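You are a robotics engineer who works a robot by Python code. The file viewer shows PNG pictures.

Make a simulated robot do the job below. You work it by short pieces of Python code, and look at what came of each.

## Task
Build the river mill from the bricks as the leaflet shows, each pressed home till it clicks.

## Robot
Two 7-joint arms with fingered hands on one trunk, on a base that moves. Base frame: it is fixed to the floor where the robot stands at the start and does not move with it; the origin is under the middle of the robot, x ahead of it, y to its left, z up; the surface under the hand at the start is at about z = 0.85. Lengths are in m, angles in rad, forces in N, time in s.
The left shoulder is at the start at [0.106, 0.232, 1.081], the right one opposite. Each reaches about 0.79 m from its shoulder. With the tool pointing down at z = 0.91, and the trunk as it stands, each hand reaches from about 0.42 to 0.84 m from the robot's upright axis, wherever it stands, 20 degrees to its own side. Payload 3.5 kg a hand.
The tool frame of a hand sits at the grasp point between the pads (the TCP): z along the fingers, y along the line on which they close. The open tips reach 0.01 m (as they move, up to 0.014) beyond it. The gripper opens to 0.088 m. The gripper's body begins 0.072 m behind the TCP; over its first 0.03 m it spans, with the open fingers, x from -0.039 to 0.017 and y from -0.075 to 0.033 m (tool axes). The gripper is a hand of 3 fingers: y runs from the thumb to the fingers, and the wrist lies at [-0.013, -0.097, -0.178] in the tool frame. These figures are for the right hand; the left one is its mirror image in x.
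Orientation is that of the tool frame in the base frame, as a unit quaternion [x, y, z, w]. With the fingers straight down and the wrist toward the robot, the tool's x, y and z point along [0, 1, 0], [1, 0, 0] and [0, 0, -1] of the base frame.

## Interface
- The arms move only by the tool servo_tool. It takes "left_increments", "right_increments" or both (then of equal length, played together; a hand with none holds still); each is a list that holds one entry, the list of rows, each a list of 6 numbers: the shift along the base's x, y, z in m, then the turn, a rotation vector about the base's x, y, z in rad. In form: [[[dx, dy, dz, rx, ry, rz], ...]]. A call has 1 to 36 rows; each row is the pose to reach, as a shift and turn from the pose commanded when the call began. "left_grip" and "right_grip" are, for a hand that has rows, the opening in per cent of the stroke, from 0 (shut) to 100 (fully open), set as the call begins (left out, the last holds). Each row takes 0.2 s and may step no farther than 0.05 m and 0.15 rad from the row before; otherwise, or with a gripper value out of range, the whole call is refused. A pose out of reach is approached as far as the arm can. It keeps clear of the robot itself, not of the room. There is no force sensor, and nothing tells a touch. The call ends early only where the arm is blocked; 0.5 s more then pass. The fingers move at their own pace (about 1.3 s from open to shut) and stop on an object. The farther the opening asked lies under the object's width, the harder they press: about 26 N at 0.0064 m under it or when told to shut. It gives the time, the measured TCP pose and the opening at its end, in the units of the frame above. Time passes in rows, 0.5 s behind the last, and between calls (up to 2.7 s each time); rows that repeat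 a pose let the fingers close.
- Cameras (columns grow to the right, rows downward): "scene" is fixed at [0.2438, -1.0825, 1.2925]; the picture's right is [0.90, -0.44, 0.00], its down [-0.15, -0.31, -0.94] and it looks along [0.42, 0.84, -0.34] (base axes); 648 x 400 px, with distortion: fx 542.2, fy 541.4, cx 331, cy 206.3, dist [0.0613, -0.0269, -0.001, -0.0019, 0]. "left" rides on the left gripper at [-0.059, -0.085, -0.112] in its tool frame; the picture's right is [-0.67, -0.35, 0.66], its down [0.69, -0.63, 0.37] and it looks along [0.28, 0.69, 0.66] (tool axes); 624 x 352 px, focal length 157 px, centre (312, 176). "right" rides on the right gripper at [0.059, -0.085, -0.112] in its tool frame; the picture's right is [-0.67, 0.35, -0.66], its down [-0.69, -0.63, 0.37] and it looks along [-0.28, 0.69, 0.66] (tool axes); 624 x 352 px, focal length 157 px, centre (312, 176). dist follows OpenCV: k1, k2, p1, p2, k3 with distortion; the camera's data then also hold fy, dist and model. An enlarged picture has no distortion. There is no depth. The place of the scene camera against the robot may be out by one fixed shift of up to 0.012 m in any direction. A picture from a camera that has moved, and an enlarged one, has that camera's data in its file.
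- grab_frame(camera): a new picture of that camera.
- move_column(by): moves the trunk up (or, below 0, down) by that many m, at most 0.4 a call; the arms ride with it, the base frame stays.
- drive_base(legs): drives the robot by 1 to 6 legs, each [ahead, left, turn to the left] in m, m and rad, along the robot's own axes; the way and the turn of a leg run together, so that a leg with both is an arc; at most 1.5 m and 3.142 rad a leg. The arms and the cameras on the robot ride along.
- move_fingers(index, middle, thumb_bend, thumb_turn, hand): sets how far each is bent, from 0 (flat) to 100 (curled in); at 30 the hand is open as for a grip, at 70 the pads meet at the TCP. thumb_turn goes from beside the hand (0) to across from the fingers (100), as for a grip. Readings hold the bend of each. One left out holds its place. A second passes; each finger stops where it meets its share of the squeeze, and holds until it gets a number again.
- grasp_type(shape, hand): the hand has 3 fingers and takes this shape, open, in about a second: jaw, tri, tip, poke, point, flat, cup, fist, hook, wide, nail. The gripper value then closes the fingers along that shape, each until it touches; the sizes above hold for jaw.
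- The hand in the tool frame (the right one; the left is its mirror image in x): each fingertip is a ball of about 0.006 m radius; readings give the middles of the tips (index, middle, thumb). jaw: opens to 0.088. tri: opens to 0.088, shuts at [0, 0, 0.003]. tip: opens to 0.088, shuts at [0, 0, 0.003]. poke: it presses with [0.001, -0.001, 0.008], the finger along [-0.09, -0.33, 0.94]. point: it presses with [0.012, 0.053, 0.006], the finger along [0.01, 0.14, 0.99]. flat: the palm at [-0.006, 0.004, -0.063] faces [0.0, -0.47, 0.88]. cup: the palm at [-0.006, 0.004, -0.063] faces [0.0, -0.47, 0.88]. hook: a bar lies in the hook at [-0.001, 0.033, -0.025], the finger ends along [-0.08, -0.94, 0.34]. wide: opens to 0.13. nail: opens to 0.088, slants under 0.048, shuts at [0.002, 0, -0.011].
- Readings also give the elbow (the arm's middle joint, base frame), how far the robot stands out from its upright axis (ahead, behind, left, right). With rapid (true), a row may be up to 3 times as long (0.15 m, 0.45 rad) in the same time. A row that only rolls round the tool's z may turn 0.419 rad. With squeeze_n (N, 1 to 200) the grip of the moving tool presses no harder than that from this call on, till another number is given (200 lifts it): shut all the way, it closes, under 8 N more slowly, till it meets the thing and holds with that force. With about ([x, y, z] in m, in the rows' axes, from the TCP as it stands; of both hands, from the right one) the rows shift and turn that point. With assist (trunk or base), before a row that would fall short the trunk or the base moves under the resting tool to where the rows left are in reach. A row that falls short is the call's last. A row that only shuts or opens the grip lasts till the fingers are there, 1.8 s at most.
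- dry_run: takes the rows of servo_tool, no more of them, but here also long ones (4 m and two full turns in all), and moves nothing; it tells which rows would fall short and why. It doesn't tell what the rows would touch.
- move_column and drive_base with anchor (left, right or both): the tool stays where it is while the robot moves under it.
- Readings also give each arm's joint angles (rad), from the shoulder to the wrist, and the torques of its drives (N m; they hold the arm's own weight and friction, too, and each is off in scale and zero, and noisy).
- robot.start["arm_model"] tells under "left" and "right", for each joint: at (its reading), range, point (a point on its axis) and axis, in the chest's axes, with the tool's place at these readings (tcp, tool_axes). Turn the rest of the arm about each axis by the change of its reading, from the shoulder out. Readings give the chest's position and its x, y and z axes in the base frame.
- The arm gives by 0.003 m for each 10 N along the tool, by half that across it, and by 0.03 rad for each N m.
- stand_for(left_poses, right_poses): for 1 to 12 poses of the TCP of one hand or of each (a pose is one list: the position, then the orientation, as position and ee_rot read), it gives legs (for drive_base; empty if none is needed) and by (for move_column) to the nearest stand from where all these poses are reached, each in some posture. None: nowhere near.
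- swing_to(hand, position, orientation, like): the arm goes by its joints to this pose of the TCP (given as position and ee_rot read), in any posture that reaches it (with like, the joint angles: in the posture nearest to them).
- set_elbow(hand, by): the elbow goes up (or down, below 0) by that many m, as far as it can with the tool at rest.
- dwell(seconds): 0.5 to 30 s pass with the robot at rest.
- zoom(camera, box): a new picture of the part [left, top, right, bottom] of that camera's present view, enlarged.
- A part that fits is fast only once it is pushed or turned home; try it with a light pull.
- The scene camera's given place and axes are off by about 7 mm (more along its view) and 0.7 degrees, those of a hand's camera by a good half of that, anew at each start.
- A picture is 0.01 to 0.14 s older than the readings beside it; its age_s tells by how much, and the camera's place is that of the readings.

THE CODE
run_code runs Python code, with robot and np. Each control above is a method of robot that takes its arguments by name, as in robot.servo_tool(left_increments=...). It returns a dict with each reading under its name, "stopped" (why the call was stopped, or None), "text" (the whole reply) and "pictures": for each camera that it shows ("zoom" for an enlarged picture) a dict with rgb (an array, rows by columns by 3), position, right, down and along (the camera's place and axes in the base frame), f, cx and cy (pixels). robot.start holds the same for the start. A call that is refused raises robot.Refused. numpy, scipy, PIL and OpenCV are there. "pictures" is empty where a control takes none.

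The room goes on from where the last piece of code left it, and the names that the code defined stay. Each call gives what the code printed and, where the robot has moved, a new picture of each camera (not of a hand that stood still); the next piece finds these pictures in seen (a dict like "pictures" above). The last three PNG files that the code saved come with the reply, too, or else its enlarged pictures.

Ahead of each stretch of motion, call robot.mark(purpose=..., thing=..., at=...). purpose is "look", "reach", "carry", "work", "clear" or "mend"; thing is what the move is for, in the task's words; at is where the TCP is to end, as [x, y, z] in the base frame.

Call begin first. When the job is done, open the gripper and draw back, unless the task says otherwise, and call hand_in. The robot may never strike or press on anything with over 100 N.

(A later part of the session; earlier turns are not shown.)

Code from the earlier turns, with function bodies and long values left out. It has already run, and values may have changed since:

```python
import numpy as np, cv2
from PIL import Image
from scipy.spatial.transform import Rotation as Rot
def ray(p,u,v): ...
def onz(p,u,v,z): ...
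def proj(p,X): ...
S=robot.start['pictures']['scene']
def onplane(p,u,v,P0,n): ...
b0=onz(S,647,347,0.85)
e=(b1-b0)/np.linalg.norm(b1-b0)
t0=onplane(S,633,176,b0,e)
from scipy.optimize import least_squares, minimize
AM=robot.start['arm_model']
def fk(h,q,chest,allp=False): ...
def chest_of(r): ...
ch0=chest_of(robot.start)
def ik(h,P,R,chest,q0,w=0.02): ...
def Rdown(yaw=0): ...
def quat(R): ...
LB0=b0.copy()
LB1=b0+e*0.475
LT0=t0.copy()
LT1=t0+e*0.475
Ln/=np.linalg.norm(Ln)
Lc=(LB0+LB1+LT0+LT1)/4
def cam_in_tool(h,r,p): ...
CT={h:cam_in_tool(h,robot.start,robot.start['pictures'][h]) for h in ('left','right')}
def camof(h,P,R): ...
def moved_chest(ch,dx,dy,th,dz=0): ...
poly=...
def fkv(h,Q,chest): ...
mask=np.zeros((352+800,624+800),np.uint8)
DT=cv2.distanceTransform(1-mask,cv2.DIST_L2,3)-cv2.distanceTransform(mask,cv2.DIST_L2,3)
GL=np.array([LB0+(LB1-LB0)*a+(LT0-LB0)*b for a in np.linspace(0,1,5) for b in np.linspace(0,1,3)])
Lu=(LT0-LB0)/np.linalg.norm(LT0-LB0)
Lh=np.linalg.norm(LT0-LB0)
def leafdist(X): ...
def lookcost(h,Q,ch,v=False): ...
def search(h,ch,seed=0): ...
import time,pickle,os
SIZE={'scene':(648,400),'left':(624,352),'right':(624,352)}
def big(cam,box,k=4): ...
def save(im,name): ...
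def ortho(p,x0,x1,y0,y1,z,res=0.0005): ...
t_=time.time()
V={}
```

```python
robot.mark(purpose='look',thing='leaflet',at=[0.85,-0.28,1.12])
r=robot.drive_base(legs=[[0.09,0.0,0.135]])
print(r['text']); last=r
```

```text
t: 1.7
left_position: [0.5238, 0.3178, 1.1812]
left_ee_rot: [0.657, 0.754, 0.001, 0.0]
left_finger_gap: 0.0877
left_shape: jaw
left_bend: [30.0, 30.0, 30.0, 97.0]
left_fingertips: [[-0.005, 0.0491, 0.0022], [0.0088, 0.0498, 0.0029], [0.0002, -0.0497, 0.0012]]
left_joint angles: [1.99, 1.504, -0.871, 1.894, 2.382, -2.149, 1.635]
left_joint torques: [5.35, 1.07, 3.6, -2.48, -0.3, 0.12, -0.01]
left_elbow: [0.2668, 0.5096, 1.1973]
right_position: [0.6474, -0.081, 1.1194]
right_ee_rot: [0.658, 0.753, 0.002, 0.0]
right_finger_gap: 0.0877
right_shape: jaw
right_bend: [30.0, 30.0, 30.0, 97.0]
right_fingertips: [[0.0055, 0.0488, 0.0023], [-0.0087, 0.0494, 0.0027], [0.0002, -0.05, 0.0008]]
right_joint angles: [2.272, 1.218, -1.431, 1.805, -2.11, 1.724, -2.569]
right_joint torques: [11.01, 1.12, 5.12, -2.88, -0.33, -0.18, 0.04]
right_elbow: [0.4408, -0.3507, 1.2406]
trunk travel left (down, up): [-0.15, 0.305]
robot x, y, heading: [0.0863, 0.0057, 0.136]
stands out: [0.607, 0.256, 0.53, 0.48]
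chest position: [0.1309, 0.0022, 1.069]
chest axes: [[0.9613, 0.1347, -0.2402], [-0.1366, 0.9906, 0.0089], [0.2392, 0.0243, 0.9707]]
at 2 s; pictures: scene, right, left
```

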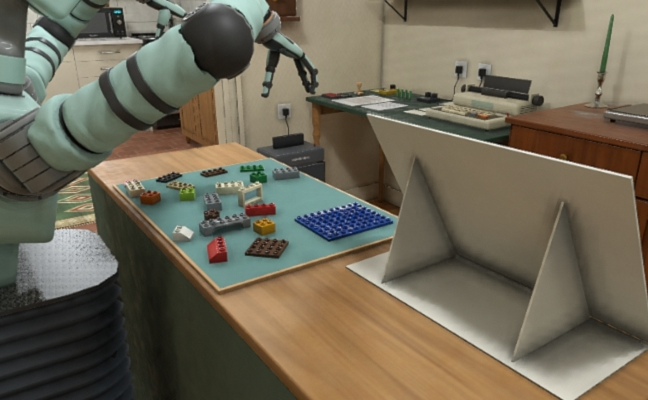

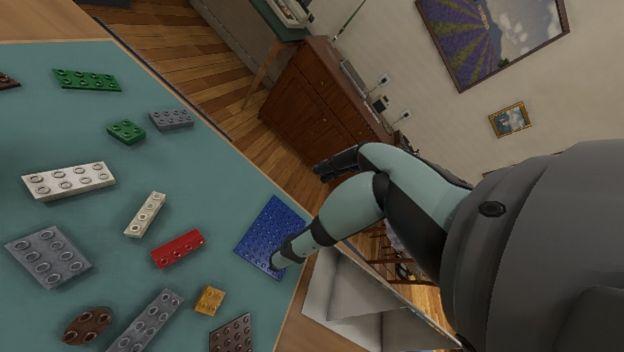

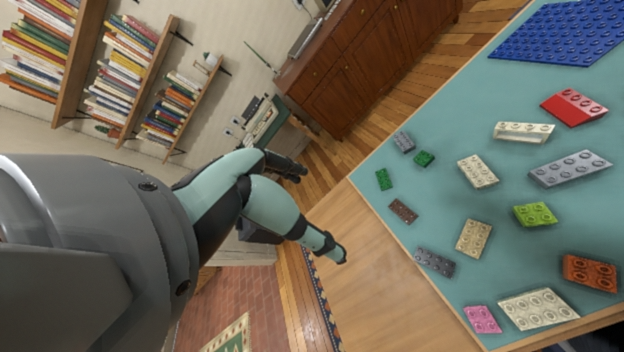

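```python
V['R1']=big('right',[0,30,320,352],4); V['L1']=big('left',[340,0,624,345],4); V['R1']['st']=last; V['L1']['st']=last
from scipy.spatial.transform import Slerp
def pose(r,h): return np.array(r[h+'_position']),Rot.from_quat(r[h+'_ee_rot']).as_matrix()
CMD={h:pose(last,h) for h in ('left','right')}
def path(P0,R0,wps,step=0.035,rstep=0.11,ease=True):
    """poses along waypoints (P,R), corners rounded, eased at both ends"""
    Ps=[P0]+[np.array(w[0],float) for w in wps]; Rs=[R0]+[w[1] for w in wps]
    L=[max(np.linalg.norm(Ps[i+1]-Ps[i])/step,np.linalg.norm(Rot.from_matrix(Rs[i+1]@Rs[i].T).as_rotvec())/rstep,1e-3) for i in range(len(wps))]
    s=np.r_[0,np.cumsum(L)]; n=max(1,int(np.ceil(s[-1]*(1.2 if ease else 1))))
    t=np.linspace(0,1,n+1)[1:]
    if ease and n>2: t=0.55*t+0.45*(3*t**2-2*t**3)
    t=np.clip(t*s[-1],0,s[-1]); sl=Slerp(s,Rot.from_matrix(np.array(Rs)))
    return [(np.array([np.interp(x,s,np.array(Ps)[:,k]) for k in range(3)]),sl(x).as_matrix()) for x in t]
def rows_of(h,poses):
    P0,R0=CMD[h]
    return [np.r_[P-P0,Rot.from_matrix(R@R0.T).as_rotvec()].tolist() for P,R in poses]
ch=chest_of(last)
def lookcost2(h,Q,ch,v=False):
    o=_lc(h,Q,ch,True); f=o[0]+50*np.maximum(0,0.065-o[4])+np.where(o[4]<0,100,0)+0.02*((Q-np.array(last[h+'_joint angles']))**2).sum(1)
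    return (f,)+o[1:] if v else f
_lc=lookcost; lookcost=lookcost2
K=search('right',ch)
lookcost=_lc
```

```text
-1.26 [ 2.16  0.86 -1.73  0.35 -2.22  1.95 -1.98] d 0.16 Dmax 0.6 pen 5.0 clr 0.065 P [ 0.844 -0.315  1.125] z [ 0.39  0.27 -0.88] y [-0.03 -0.95 -0.3 ] cam [ 0.857 -0.274  1.271]
-0.96 [ 2.05  0.76 -1.63  0.38 -2.49  1.54  0.14] d 0.101 Dmax 0.57 pen 0.9 clr 0.065 P [ 0.91  -0.351  1.148] z [ 0.84 -0.54 -0.05] y [-0.23 -0.28 -0.93] cam [ 0.805 -0.315  1.253]
-0.8 [ 2.08  0.37  1.36  0.35  0.54  1.93 -2.27] d 0.162 Dmax 0.62 pen 5.3 clr 0.065 P [ 0.834 -0.313  1.132] z [ 0.32 -0.18 -0.93] y [-0.12 -0.98  0.15] cam [ 0.865 -0.214  1.244]
at 2 s; pictures: 077_zoom.png, 078_zoom.png, 079_zoom.png
```

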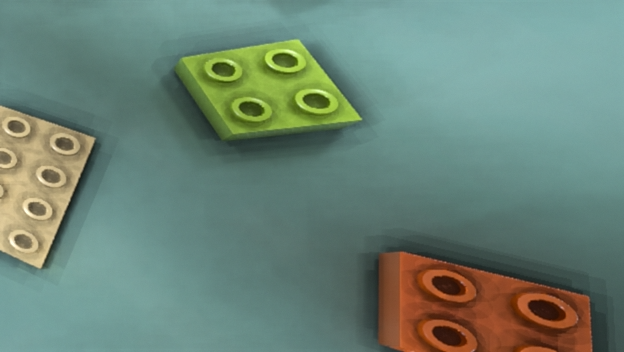

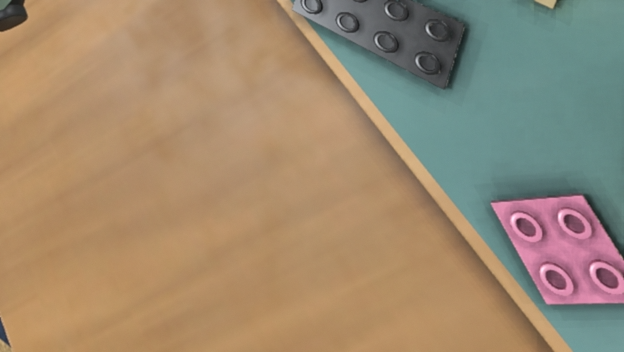

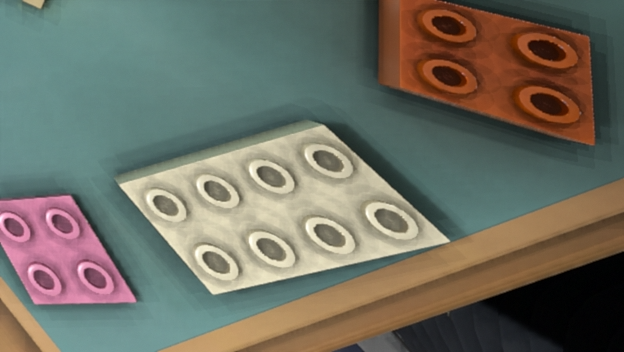

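```python
PL,RL=fk('right',K[0],ch)
P0,R0=CMD['right']
Rm=Slerp([0,1],Rot.from_matrix(np.array([R0,RL])))([0.55,0.8]).as_matrix()
ps=path(P0,R0,[([0.79,-0.15,1.16],Rm[0]),([0.83,-0.235,1.16],Rm[1]),(PL,RL)])
q=np.array(last['right_joint angles'])
for P,R in ps:
    q,ep,er=ik('right',P,R,ch,q); o=lookcost('right',q[None],ch,True)
    print(P.round(3),q.round(2),round(ep,4),round(er,3),'clr',o[4].round(3))
print(robot.dry_run(right_increments=[rows_of('right',ps)])['text'])
```

```text
[ 0.655 -0.085  1.122] [ 2.27  1.23 -1.44  1.79 -2.12  1.73 -2.54] 0.0 0.0 clr [0.16]
[ 0.664 -0.089  1.124] [ 2.27  1.23 -1.44  1.76 -2.14  1.74 -2.51] 0.0 0.0 clr [0.151]
[ 0.674 -0.094  1.127] [ 2.27  1.22 -1.46  1.72 -2.16  1.75 -2.47] 0.0 0.0 clr [0.141]
[ 0.686 -0.1    1.13 ] [ 2.27  1.21 -1.47  1.68 -2.18  1.77 -2.44] 0.0 0.0 clr [0.131]
[ 0.698 -0.106  1.134] [ 2.27  1.19 -1.48  1.63 -2.2   1.79 -2.4 ] 0.0 0.0 clr [0.121]
[ 0.711 -0.112  1.138] [ 2.28  1.17 -1.49  1.57 -2.22  1.81 -2.36] 0.0 0.0 clr [0.111]
[ 0.725 -0.119  1.142] [ 2.28  1.15 -1.51  1.5  -2.24  1.83 -2.32] 0.0 0.0 clr [0.103]
[ 0.74  -0.126  1.146] [ 2.28  1.12 -1.52  1.42 -2.26  1.85 -2.28] 0.0 0.0 clr [0.098]
[ 0.754 -0.133  1.15 ] [ 2.28  1.09 -1.53  1.33 -2.27  1.87 -2.24] 0.0 0.0 clr [0.095]
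[ 0.769 -0.14   1.154] [ 2.28  1.05 -1.55  1.24 -2.29  1.89 -2.21] 0.0 0.0 clr [0.095]
[ 0.785 -0.147  1.158] [ 2.28  1.   -1.56  1.12 -2.3   1.91 -2.18] 0.0 0.0 clr [0.098]
[ 0.796 -0.163  1.16 ] [ 2.28  0.99 -1.58  1.04 -2.31  1.93 -2.15] 0.0 0.0 clr [0.096]
[ 0.805 -0.182  1.16 ] [ 2.27  0.98 -1.59  0.97 -2.32  1.95 -2.13] 0.0 0.0 clr [0.091]
[ 0.814 -0.201  1.16 ] [ 2.26  0.96 -1.6   0.88 -2.33  1.96 -2.1 ] 0.0 0.0 clr [0.087]
[ 0.823 -0.219  1.16 ] [ 2.25  0.94 -1.61  0.78 -2.33  1.97 -2.09] 0.0 0.0 clr [0.089]
[ 0.83  -0.237  1.159] [ 2.24  0.91 -1.62  0.66 -2.33  1.98 -2.09] 0.0 0.0 clr [0.092]
[ 0.834 -0.256  1.151] [ 2.22  0.92 -1.62  0.63 -2.34  1.99 -2.05] 0.0 0.0 clr [0.085]
[ 0.837 -0.274  1.143] [ 2.2   0.92 -1.62  0.58 -2.34  1.99 -2.02] 0.0 0.0 clr [0.079]
[ 0.839 -0.29   1.136] [ 2.18  0.91 -1.62  0.52 -2.34  1.99 -1.99] 0.0 0.0 clr [0.074]
[ 0.842 -0.304  1.13 ] [ 2.16  0.89 -1.62  0.45 -2.34  1.99 -1.99] 0.0 0.0 clr [0.069]
[ 0.844 -0.315  1.125] [ 2.14  0.86 -1.62  0.35 -2.34  1.98 -2.  ] 0.0 0.0 clr [0.065]
every row is in reach
right fingertips at the last pose, as now bent (base frame): [[0.849, -0.359, 1.109], [0.837, -0.358, 1.103], [0.847, -0.265, 1.139]]
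at 2 s; pictures: scene
```

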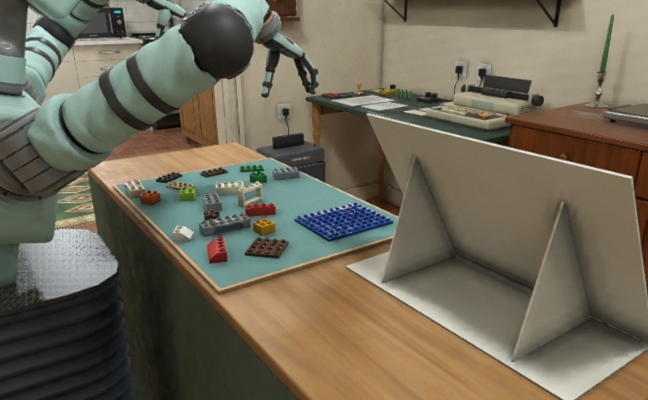

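```python
def play(h,poses,grip=None,**kw):
    global last
    for i in range(0,len(poses),36):
        part=poses[i:i+36]; a={h+'_increments':[rows_of(h,part)]}
        if grip is not None: a[h+'_grip']=grip
        r=robot.servo_tool(**a,**kw); last=r; CMD[h]=(np.array(part[-1][0]),part[-1][1].copy())
        P,R=pose(r,h); 
        print(h,'t',r['t'],'P',P,'err mm',((P-CMD[h][0])*1000).round(1),'rot err mrad',(Rot.from_matrix(R@CMD[h][1].T).as_rotvec()*1000).round(0),'gap',r[h+'_finger_gap'],'stopped',r['stopped'])
        if r['stopped']: print(r['text']); break
    return r
r=play('right',ps); print(r['text'])
```

```text
right t 6.9 P [ 0.8467 -0.3131  1.1236] err mm [ 3.   2.4 -1.6] rot err mrad [ 9. -2.  1.] gap 0.0877 stopped None
t: 6.9
left_position: [0.5241, 0.3183, 1.1811]
left_ee_rot: [0.657, 0.754, 0.0, 0.0]
left_finger_gap: 0.0877
left_shape: jaw
left_bend: [30.0, 30.0, 30.0, 97.0]
left_fingertips: [[-0.005, 0.0491, 0.0022], [0.0088, 0.0498, 0.0029], [0.0002, -0.0497, 0.0012]]
left_joint angles: [1.997, 1.506, -0.871, 1.89, 2.389, -2.155, 1.639]
left_joint torques: [6.07, 1.22, 2.83, -2.89, -0.25, -0.02, 0.07]
left_elbow: [0.2668, 0.5096, 1.1973]
right_position: [0.8467, -0.3131, 1.1236]
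right_ee_rot: [0.967, -0.045, 0.198, -0.153]
right_finger_gap: 0.0877
right_shape: jaw
right_bend: [30.0, 30.0, 30.0, 97.0]
right_fingertips: [[0.0055, 0.0488, 0.0023], [-0.0087, 0.0494, 0.0027], [0.0002, -0.05, 0.0008]]
right_joint angles: [2.157, 0.775, -1.709, 0.197, -2.244, 1.962, -2.058]
right_joint torques: [15.12, 1.72, 1.35, -1.45, -0.21, -0.28, -0.01]
right_elbow: [0.5032, -0.2335, 1.1987]
right joints allow a turn about the tool's z of: [0.0, 0.0]
trunk travel left (down, up): [-0.15, 0.305]
robot x, y, heading: [0.0862, 0.0057, 0.134]
stands out: [0.74, 0.256, 0.531, 0.485]
chest position: [0.1316, 0.0025, 1.0673]
chest axes: [[0.9607, 0.1345, -0.2427], [-0.1365, 0.9906, 0.0087], [0.2416, 0.0248, 0.9701]]
at 7 s; pictures: scene, right
```

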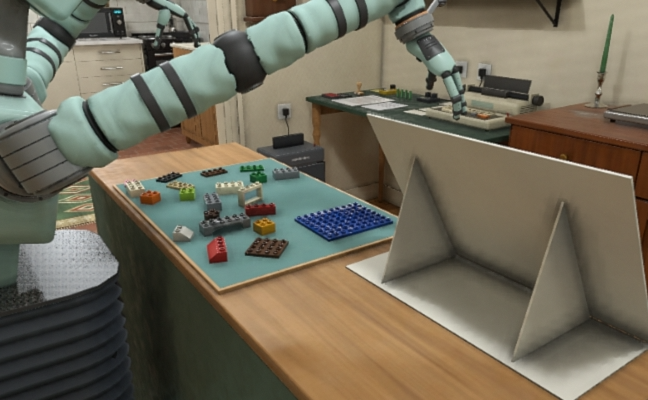

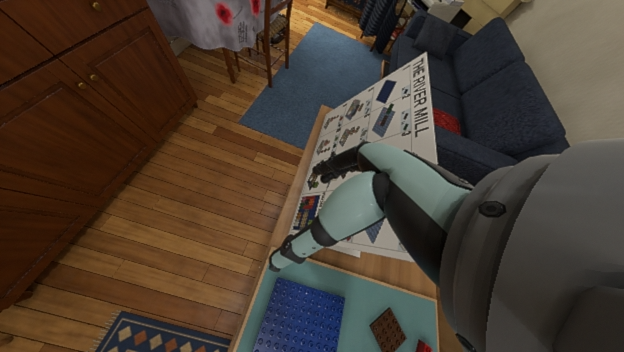

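```python
V['R2']=big('right',[280,45,445,262],6); V['R2']['st']=last
V['R2b']=big('right',[245,270,440,352],6); V['R2b']['st']=last
def leaf(p,res=0.0003,m=0.03,a0=None):
    a=np.arange(-m,0.475+m,res); b=np.arange(Lh+m,-m,-res); B,A=np.meshgrid(b,a,indexing='ij')
    X=LB0+A.reshape(-1,1)*e+B.reshape(-1,1)*Lu
    uv=proj(p,X).astype(np.float32).reshape(*A.shape,2)
    return cv2.remap(p['rgb'],uv[...,0],uv[...,1],cv2.INTER_CUBIC)
save(leaf(V['R2']),'leaf1.png')
```

```text
at 7 s; pictures: leaf1.png
```

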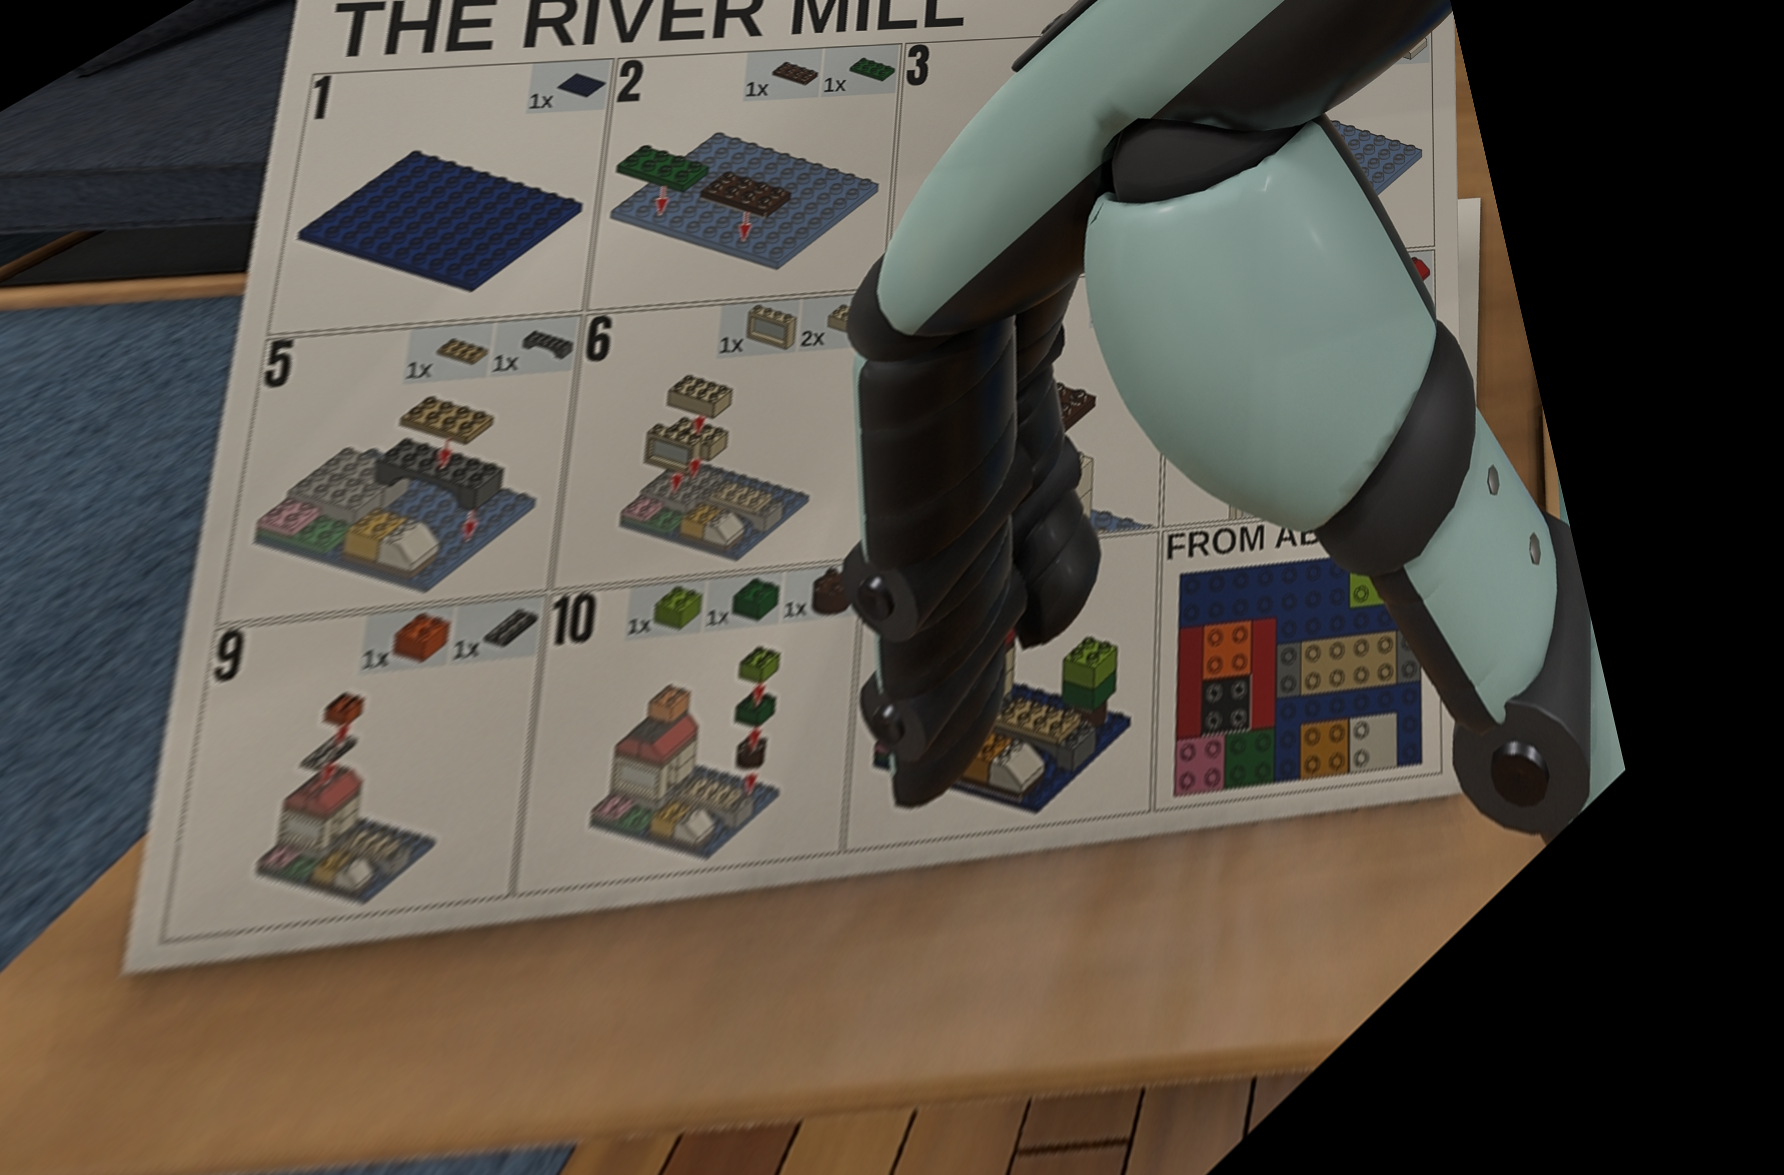

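```python
def tri(obs):
    A=np.zeros((3,3)); b=np.zeros(3)
    for p,uv in obs:
        d=ray(p,*uv); M=np.eye(3)-np.outer(d,d); A+=M; b+=M@p['position']
    X=np.linalg.solve(A,b)
    return X,[np.linalg.norm((np.eye(3)-np.outer(ray(p,*uv),ray(p,*uv)))@(X-p['position'])).round(4) for p,uv in obs]
save(V['R2']['rgb'],'raw2.png'); print(V['R2']['cx'],V['R2']['cy'],V['R2']['f'])
Rp=seen['right']
print(tri([(S,(633,176)),(Rp,(426,52))]),tri([(S,(647,347)),(Rp,(329,113))]))
```

```text
192.7 781.6 938.6
(array([ 0.76532041, -0.73014321,  1.12396663]), [np.float64(0.0033), np.float64(0.0033)]) (array([ 0.89931406, -0.71063428,  0.86749834]), [np.float64(0.0035), np.float64(0.0035)])
at 7 s; pictures: raw2.png
```

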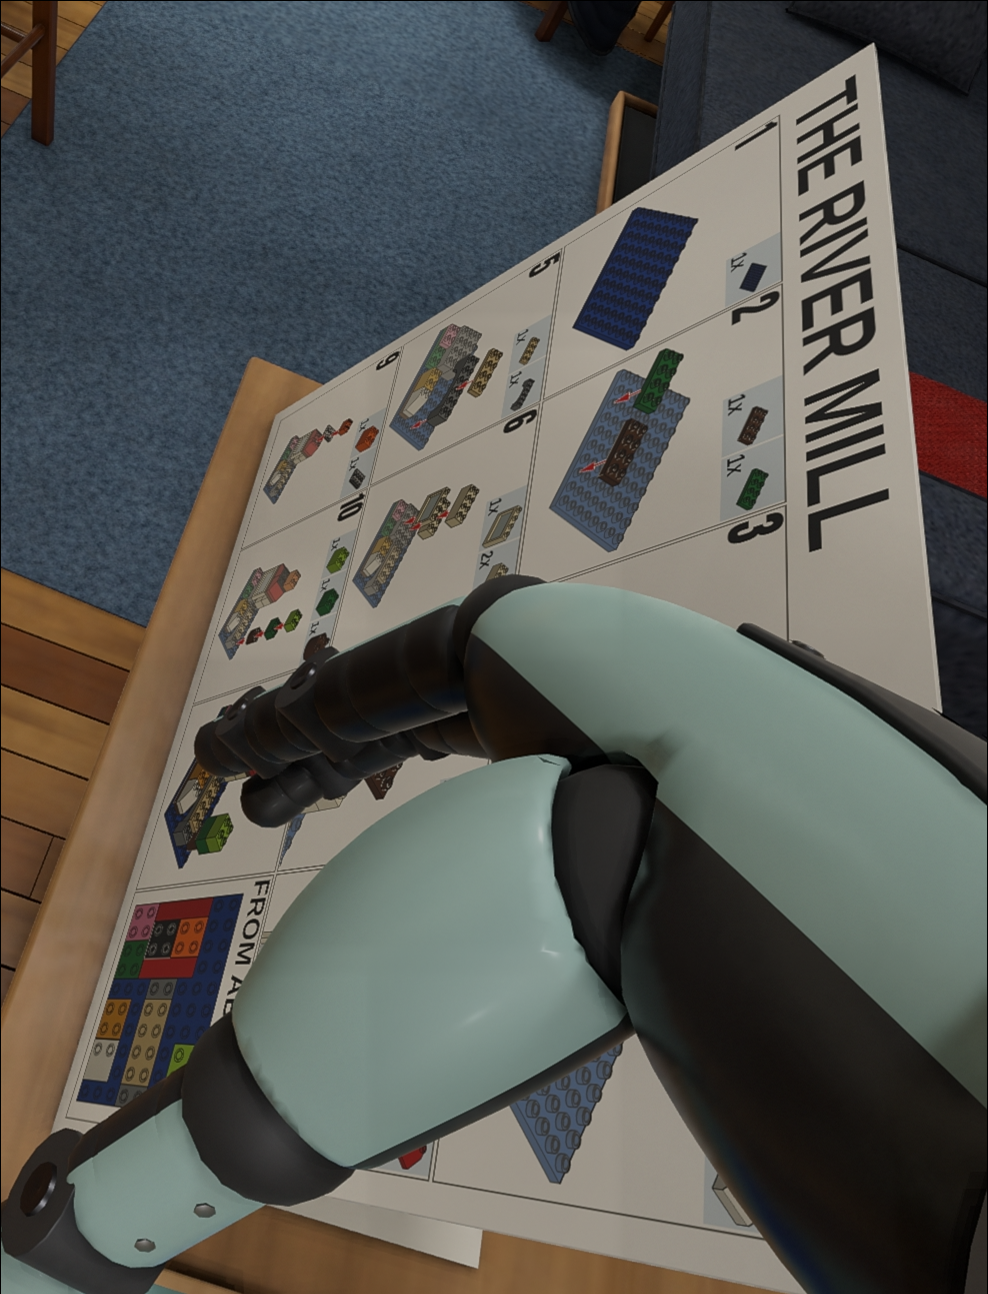

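```python
LB0=np.array([0.899,-0.711,0.866]); LT0=np.array([0.765,-0.730,1.124]); LT1=onz(S,367,113,1.124); print(LT1)
e=np.array([-0.136,0.991,0]); e/=np.linalg.norm(e); LW=(LT1-LT0)@e; print(LW)
Lu=(LT0-LB0); Lu-=e*(Lu@e); Lh=np.linalg.norm(Lu); Lu/=Lh; Ln=np.cross(e,Lu); Lc=LB0+e*LW/2+Lu*Lh/2
save(leaf(V['R2'],0.0004),'leaf1.png')
poly=np.array([(0,0),(624,0),(624,135),(480,160),(440,165),(380,138),(305,165),(305,190),(318,195),(305,215),(265,255),(262,275),(330,262),(400,240),(425,280),(440,352),(0,352)],np.float32)
hand=np.array([(624,135),(480,160),(440,162),(380,138),(355,142),(305,165),(305,190),(318,195),(305,220),(265,252),(265,275),(285,275),(340,245),(385,222),(410,260),(440,290),(470,352),(624,352)],np.int32)
mask=np.zeros((352+800,624+800),np.uint8); mask[400:752,400:1024]=1; cv2.fillPoly(mask,[hand+400],0)
DT=cv2.distanceTransform(1-mask,cv2.DIST_L2,3)-cv2.distanceTransform(mask,cv2.DIST_L2,3)
GL=np.array([LB0+e*LW*a+Lu*Lh*b for a in np.linspace(0.45,0.96,7) for b in np.linspace(0.05,0.88,6)])
qn=np.array(last['right_joint angles']); ch=chest_of(last)
def lookcost(h,Q,ch,v=False):
    o=_lc(h,Q,ch,True); q0=np.array(robot.start[h+'_joint angles'])
    f=o[0]-0.01*((Q-q0)**2).sum(1)+o[3]*1.0+50*np.maximum(0,0.06-o[4])+np.where(o[4]<0,100,0)+0.15*((Q-qn)**2).sum(1)
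    return (f,)+o[1:] if v else f
K=search('right',ch)
```

```text
[ 0.71086868 -0.27636361  1.124     ]
0.45678376251115366
-1.66 [ 2.32  0.75 -2.37  0.35 -2.51  2.45 -2.64] d 0.176 Dmax 0.46 pen 0.0 clr 0.06 P [ 0.752 -0.367  1.183] z [-0.04 -0.25 -0.97] y [-0.1  -0.96  0.26] cam [ 0.825 -0.265  1.269]
-1.28 [ 2.21  0.55 -2.03  0.52 -2.16  2.21 -1.12] d 0.181 Dmax 0.51 pen 0.0 clr 0.06 P [ 0.821 -0.163  1.065] z [ 0.56 -0.07 -0.82] y [-0.54 -0.79 -0.3 ] cam [ 0.841 -0.125  1.212]
-1.27 [ 2.08  0.85 -1.76  0.38 -1.99  1.73  0.23] d 0.097 Dmax 0.38 pen 0.0 clr 0.061 P [ 0.867 -0.35   1.09 ] z [ 0.7  -0.55 -0.44] y [-0.33  0.3  -0.9 ] cam [ 0.778 -0.36   1.214]
at 7 s; pictures: leaf1.png
```

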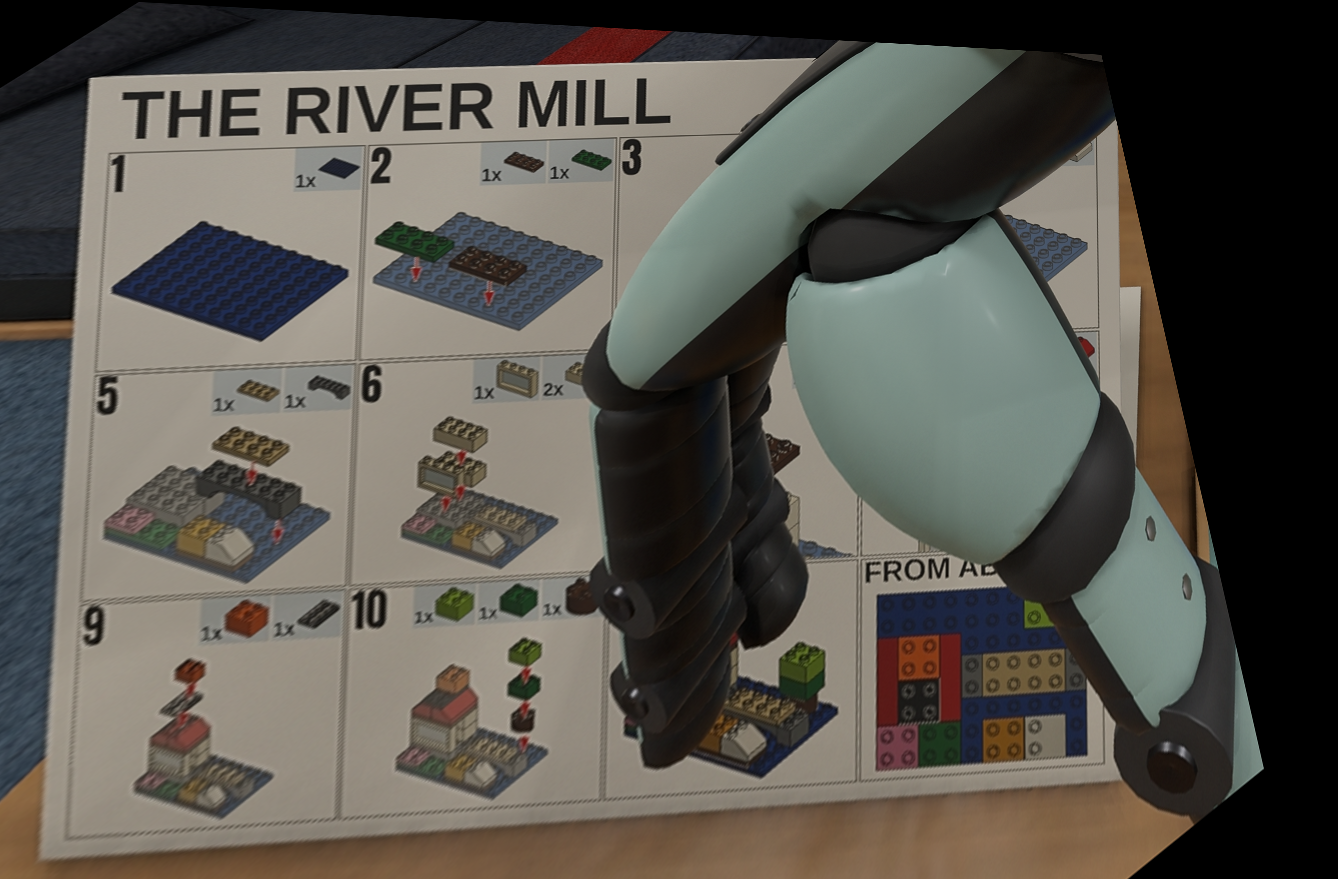

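```python
PL,RL=fk('right',K[1],ch); PL=PL+np.array([-0.008,0,0.01])
print(proj(camof('right',PL,RL),GL[[0,5,36,41]]).round(0))
P0,R0=CMD['right']
ps=path(P0,R0,[(PL,RL)])
q=qn.copy(); ok=True
for P,R in ps:
    q,ep,er=ik('right',P,R,ch,q); o=_lc('right',q[None],ch,True)
    print(P.round(3),q.round(2),round(ep,4),round(er,3),'clr',o[4].round(3)); ok&=o[4][0]>0.045
d=robot.dry_run(right_increments=[rows_of('right',ps)])['text']; print(d)
if ok and d.startswith('every'):
    robot.mark(purpose='look',thing='leaflet',at=PL.tolist())
    r=play('right',ps); print(r['right_joint angles'])
```

```text
[[264. 113.]
 [307.  14.]
 [284. 183.]
 [361.  96.]]
[ 0.841 -0.3    1.12 ] [ 2.18  0.91 -1.72  0.52 -2.28  2.   -1.82] 0.0 0.0 clr [0.088]
[ 0.836 -0.278  1.113] [ 2.19  0.91 -1.73  0.64 -2.32  2.04 -1.66] 0.0 0.0 clr [0.082]
[ 0.831 -0.252  1.104] [ 2.19  0.88 -1.74  0.71 -2.35  2.1  -1.5 ] 0.0 0.0 clr [0.077]
[ 0.826 -0.226  1.096] [ 2.2   0.82 -1.76  0.73 -2.38  2.17 -1.37] 0.0 0.0 clr [0.069]
[ 0.82  -0.2    1.087] [ 2.19  0.75 -1.78  0.71 -2.4   2.23 -1.26] 0.0 0.0 clr [0.06]
[ 0.816 -0.178  1.08 ] [ 2.19  0.68 -1.8   0.66 -2.42  2.29 -1.19] 0.0 0.0 clr [0.055]
[ 0.813 -0.163  1.075] [ 2.19  0.61 -1.82  0.6  -2.42  2.33 -1.16] 0.0 0.0 clr [0.059]
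every row is in reach
right fingertips at the last pose, as now bent (base frame): [[0.792, -0.201, 1.06], [0.784, -0.194, 1.052], [0.842, -0.12, 1.088]]
right t 9.4 P [ 0.8136 -0.1597  1.0738] err mm [ 0.7  2.8 -1.3] rot err mrad [ 7. -3.  6.] gap 0.0877 stopped None
[2.203, 0.592, -1.857, 0.588, -2.37, 2.313, -1.147]
at 9 s; pictures: scene, right
```

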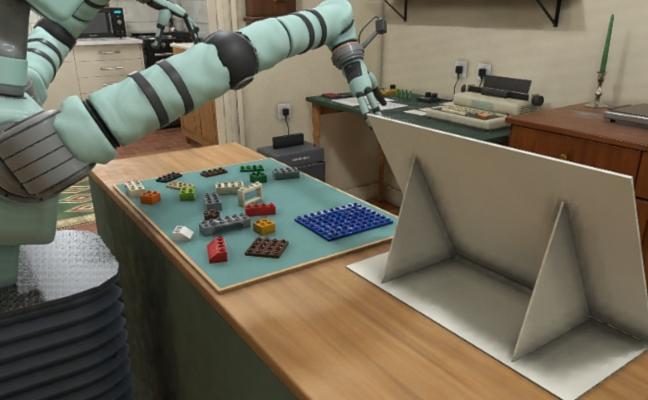

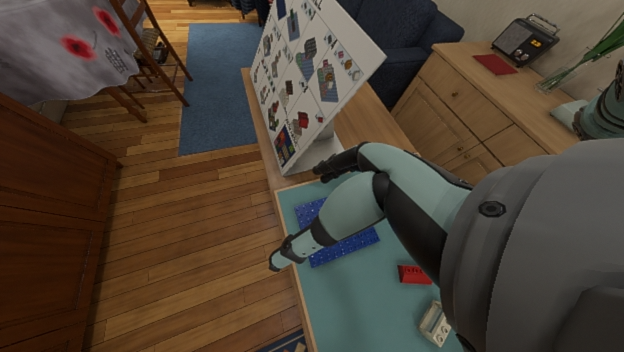

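```python
V['R3']=big('right',[245,0,392,180],6); V['R3']['st']=last
V['R3b']=big('right',[275,180,460,352],4); V['R3b']['st']=last
def leafpart(p,a0,a1,b0_,b1_,res):
    a=np.arange(a0,a1,res); b=np.arange(b1_,b0_,-res); B,A=np.meshgrid(b,a,indexing='ij')
    X=LB0+A.reshape(-1,1)*e+B.reshape(-1,1)*Lu
    uv=proj(p,X).astype(np.float32).reshape(*A.shape,2)
    return cv2.remap(p['rgb'],uv[...,0],uv[...,1],cv2.INTER_CUBIC)
def gam(im,g=0.7): return (255*(im/255.)**g).astype(np.uint8)
save(gam(leafpart(V['R3'],0.15,0.46,-0.01,0.29,0.0002)),'leaf2.png')
```

```text
at 9 s; pictures: leaf2.png
```

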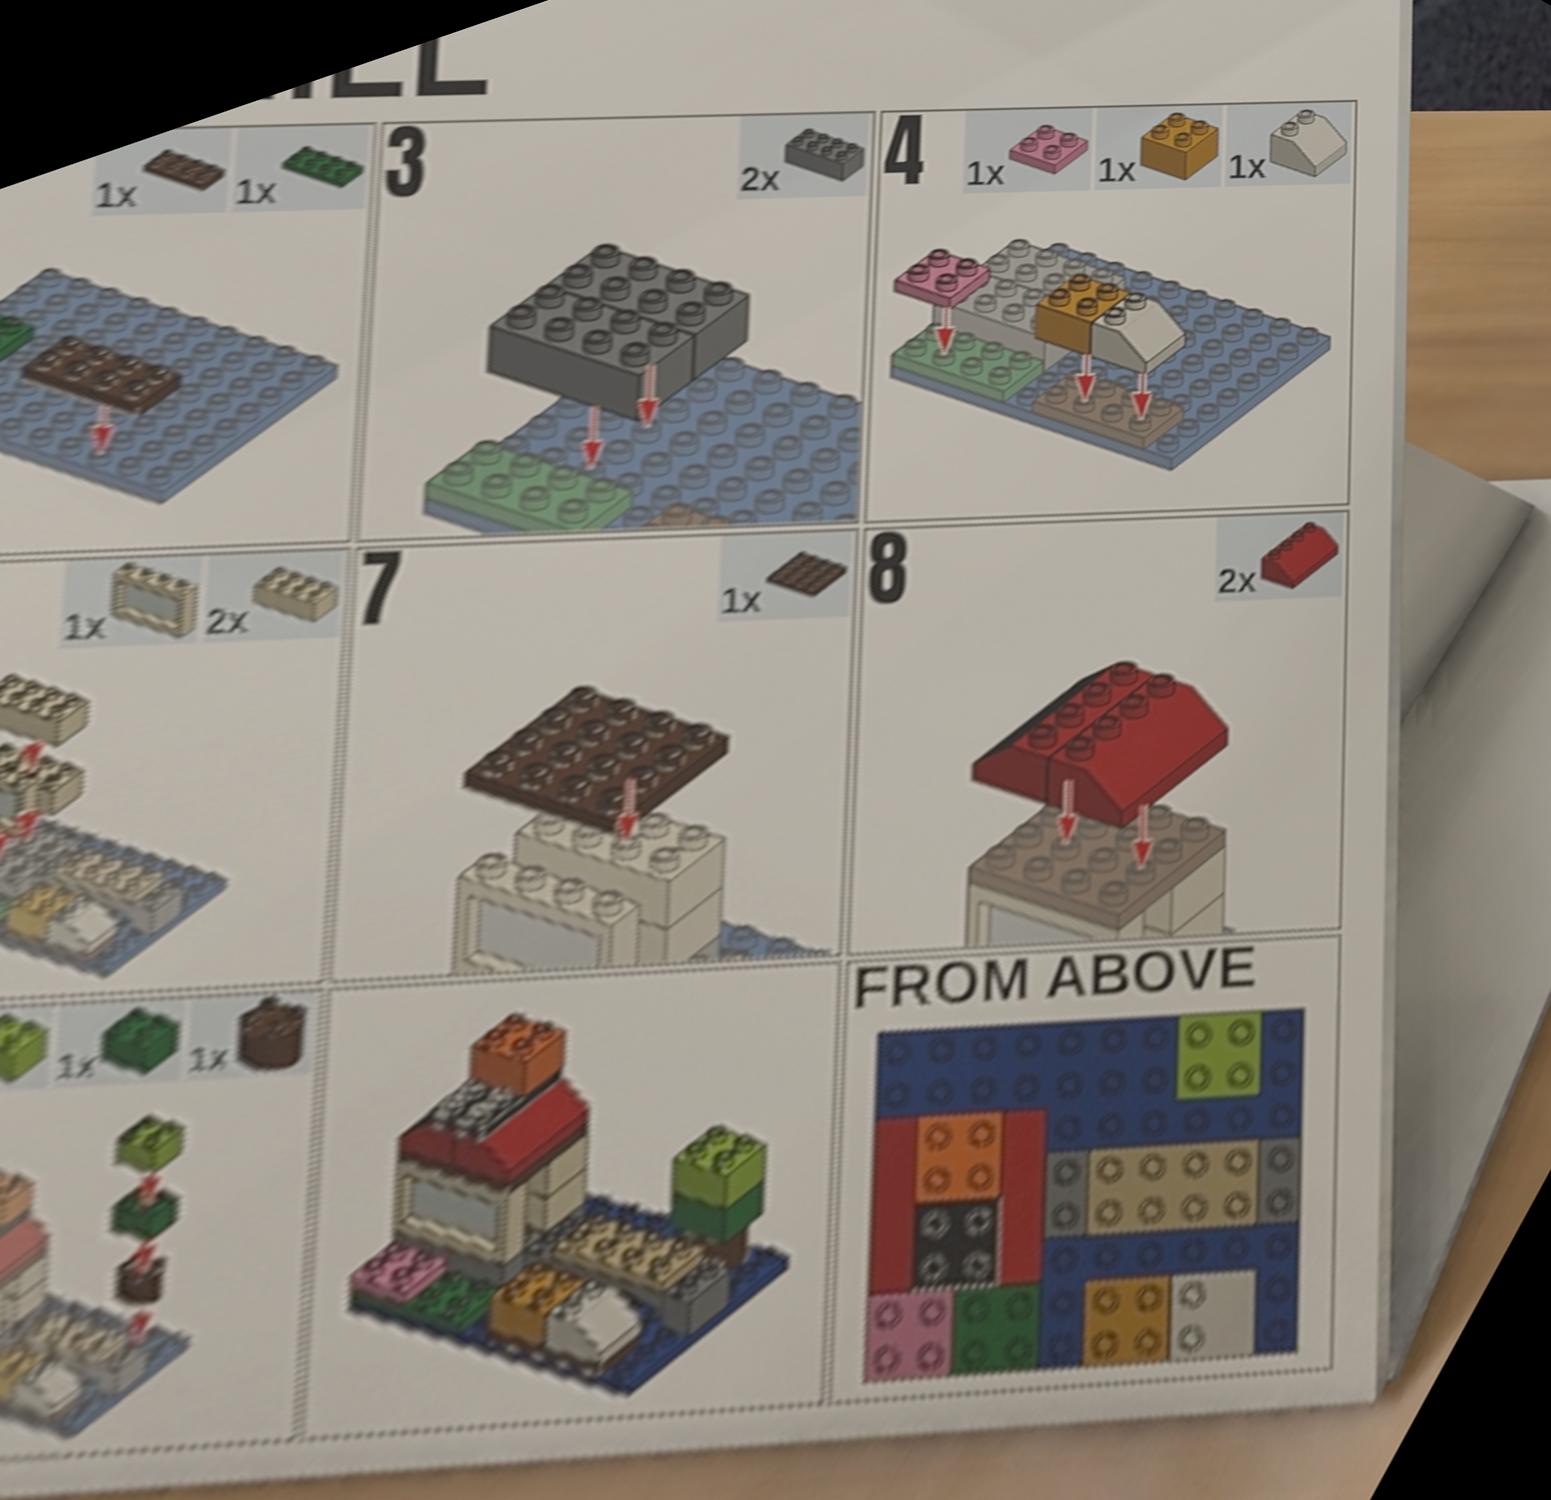

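```python
save(gam(leafpart(V['R2'],-0.005,0.23,-0.025,0.265,0.0002)),'leaf3.png')
a=ortho(V['R0'],0.42,0.60,-0.27,-0.02,0.875,0.00018); save(gam(a),'a.png')
w=robot.zoom(camera='scene',box=[225,172,285,212])['pictures']['zoom']; save(w['rgb'],'b.png')
```

```text
at 9 s; pictures: leaf3.png, a.png, b.png
```

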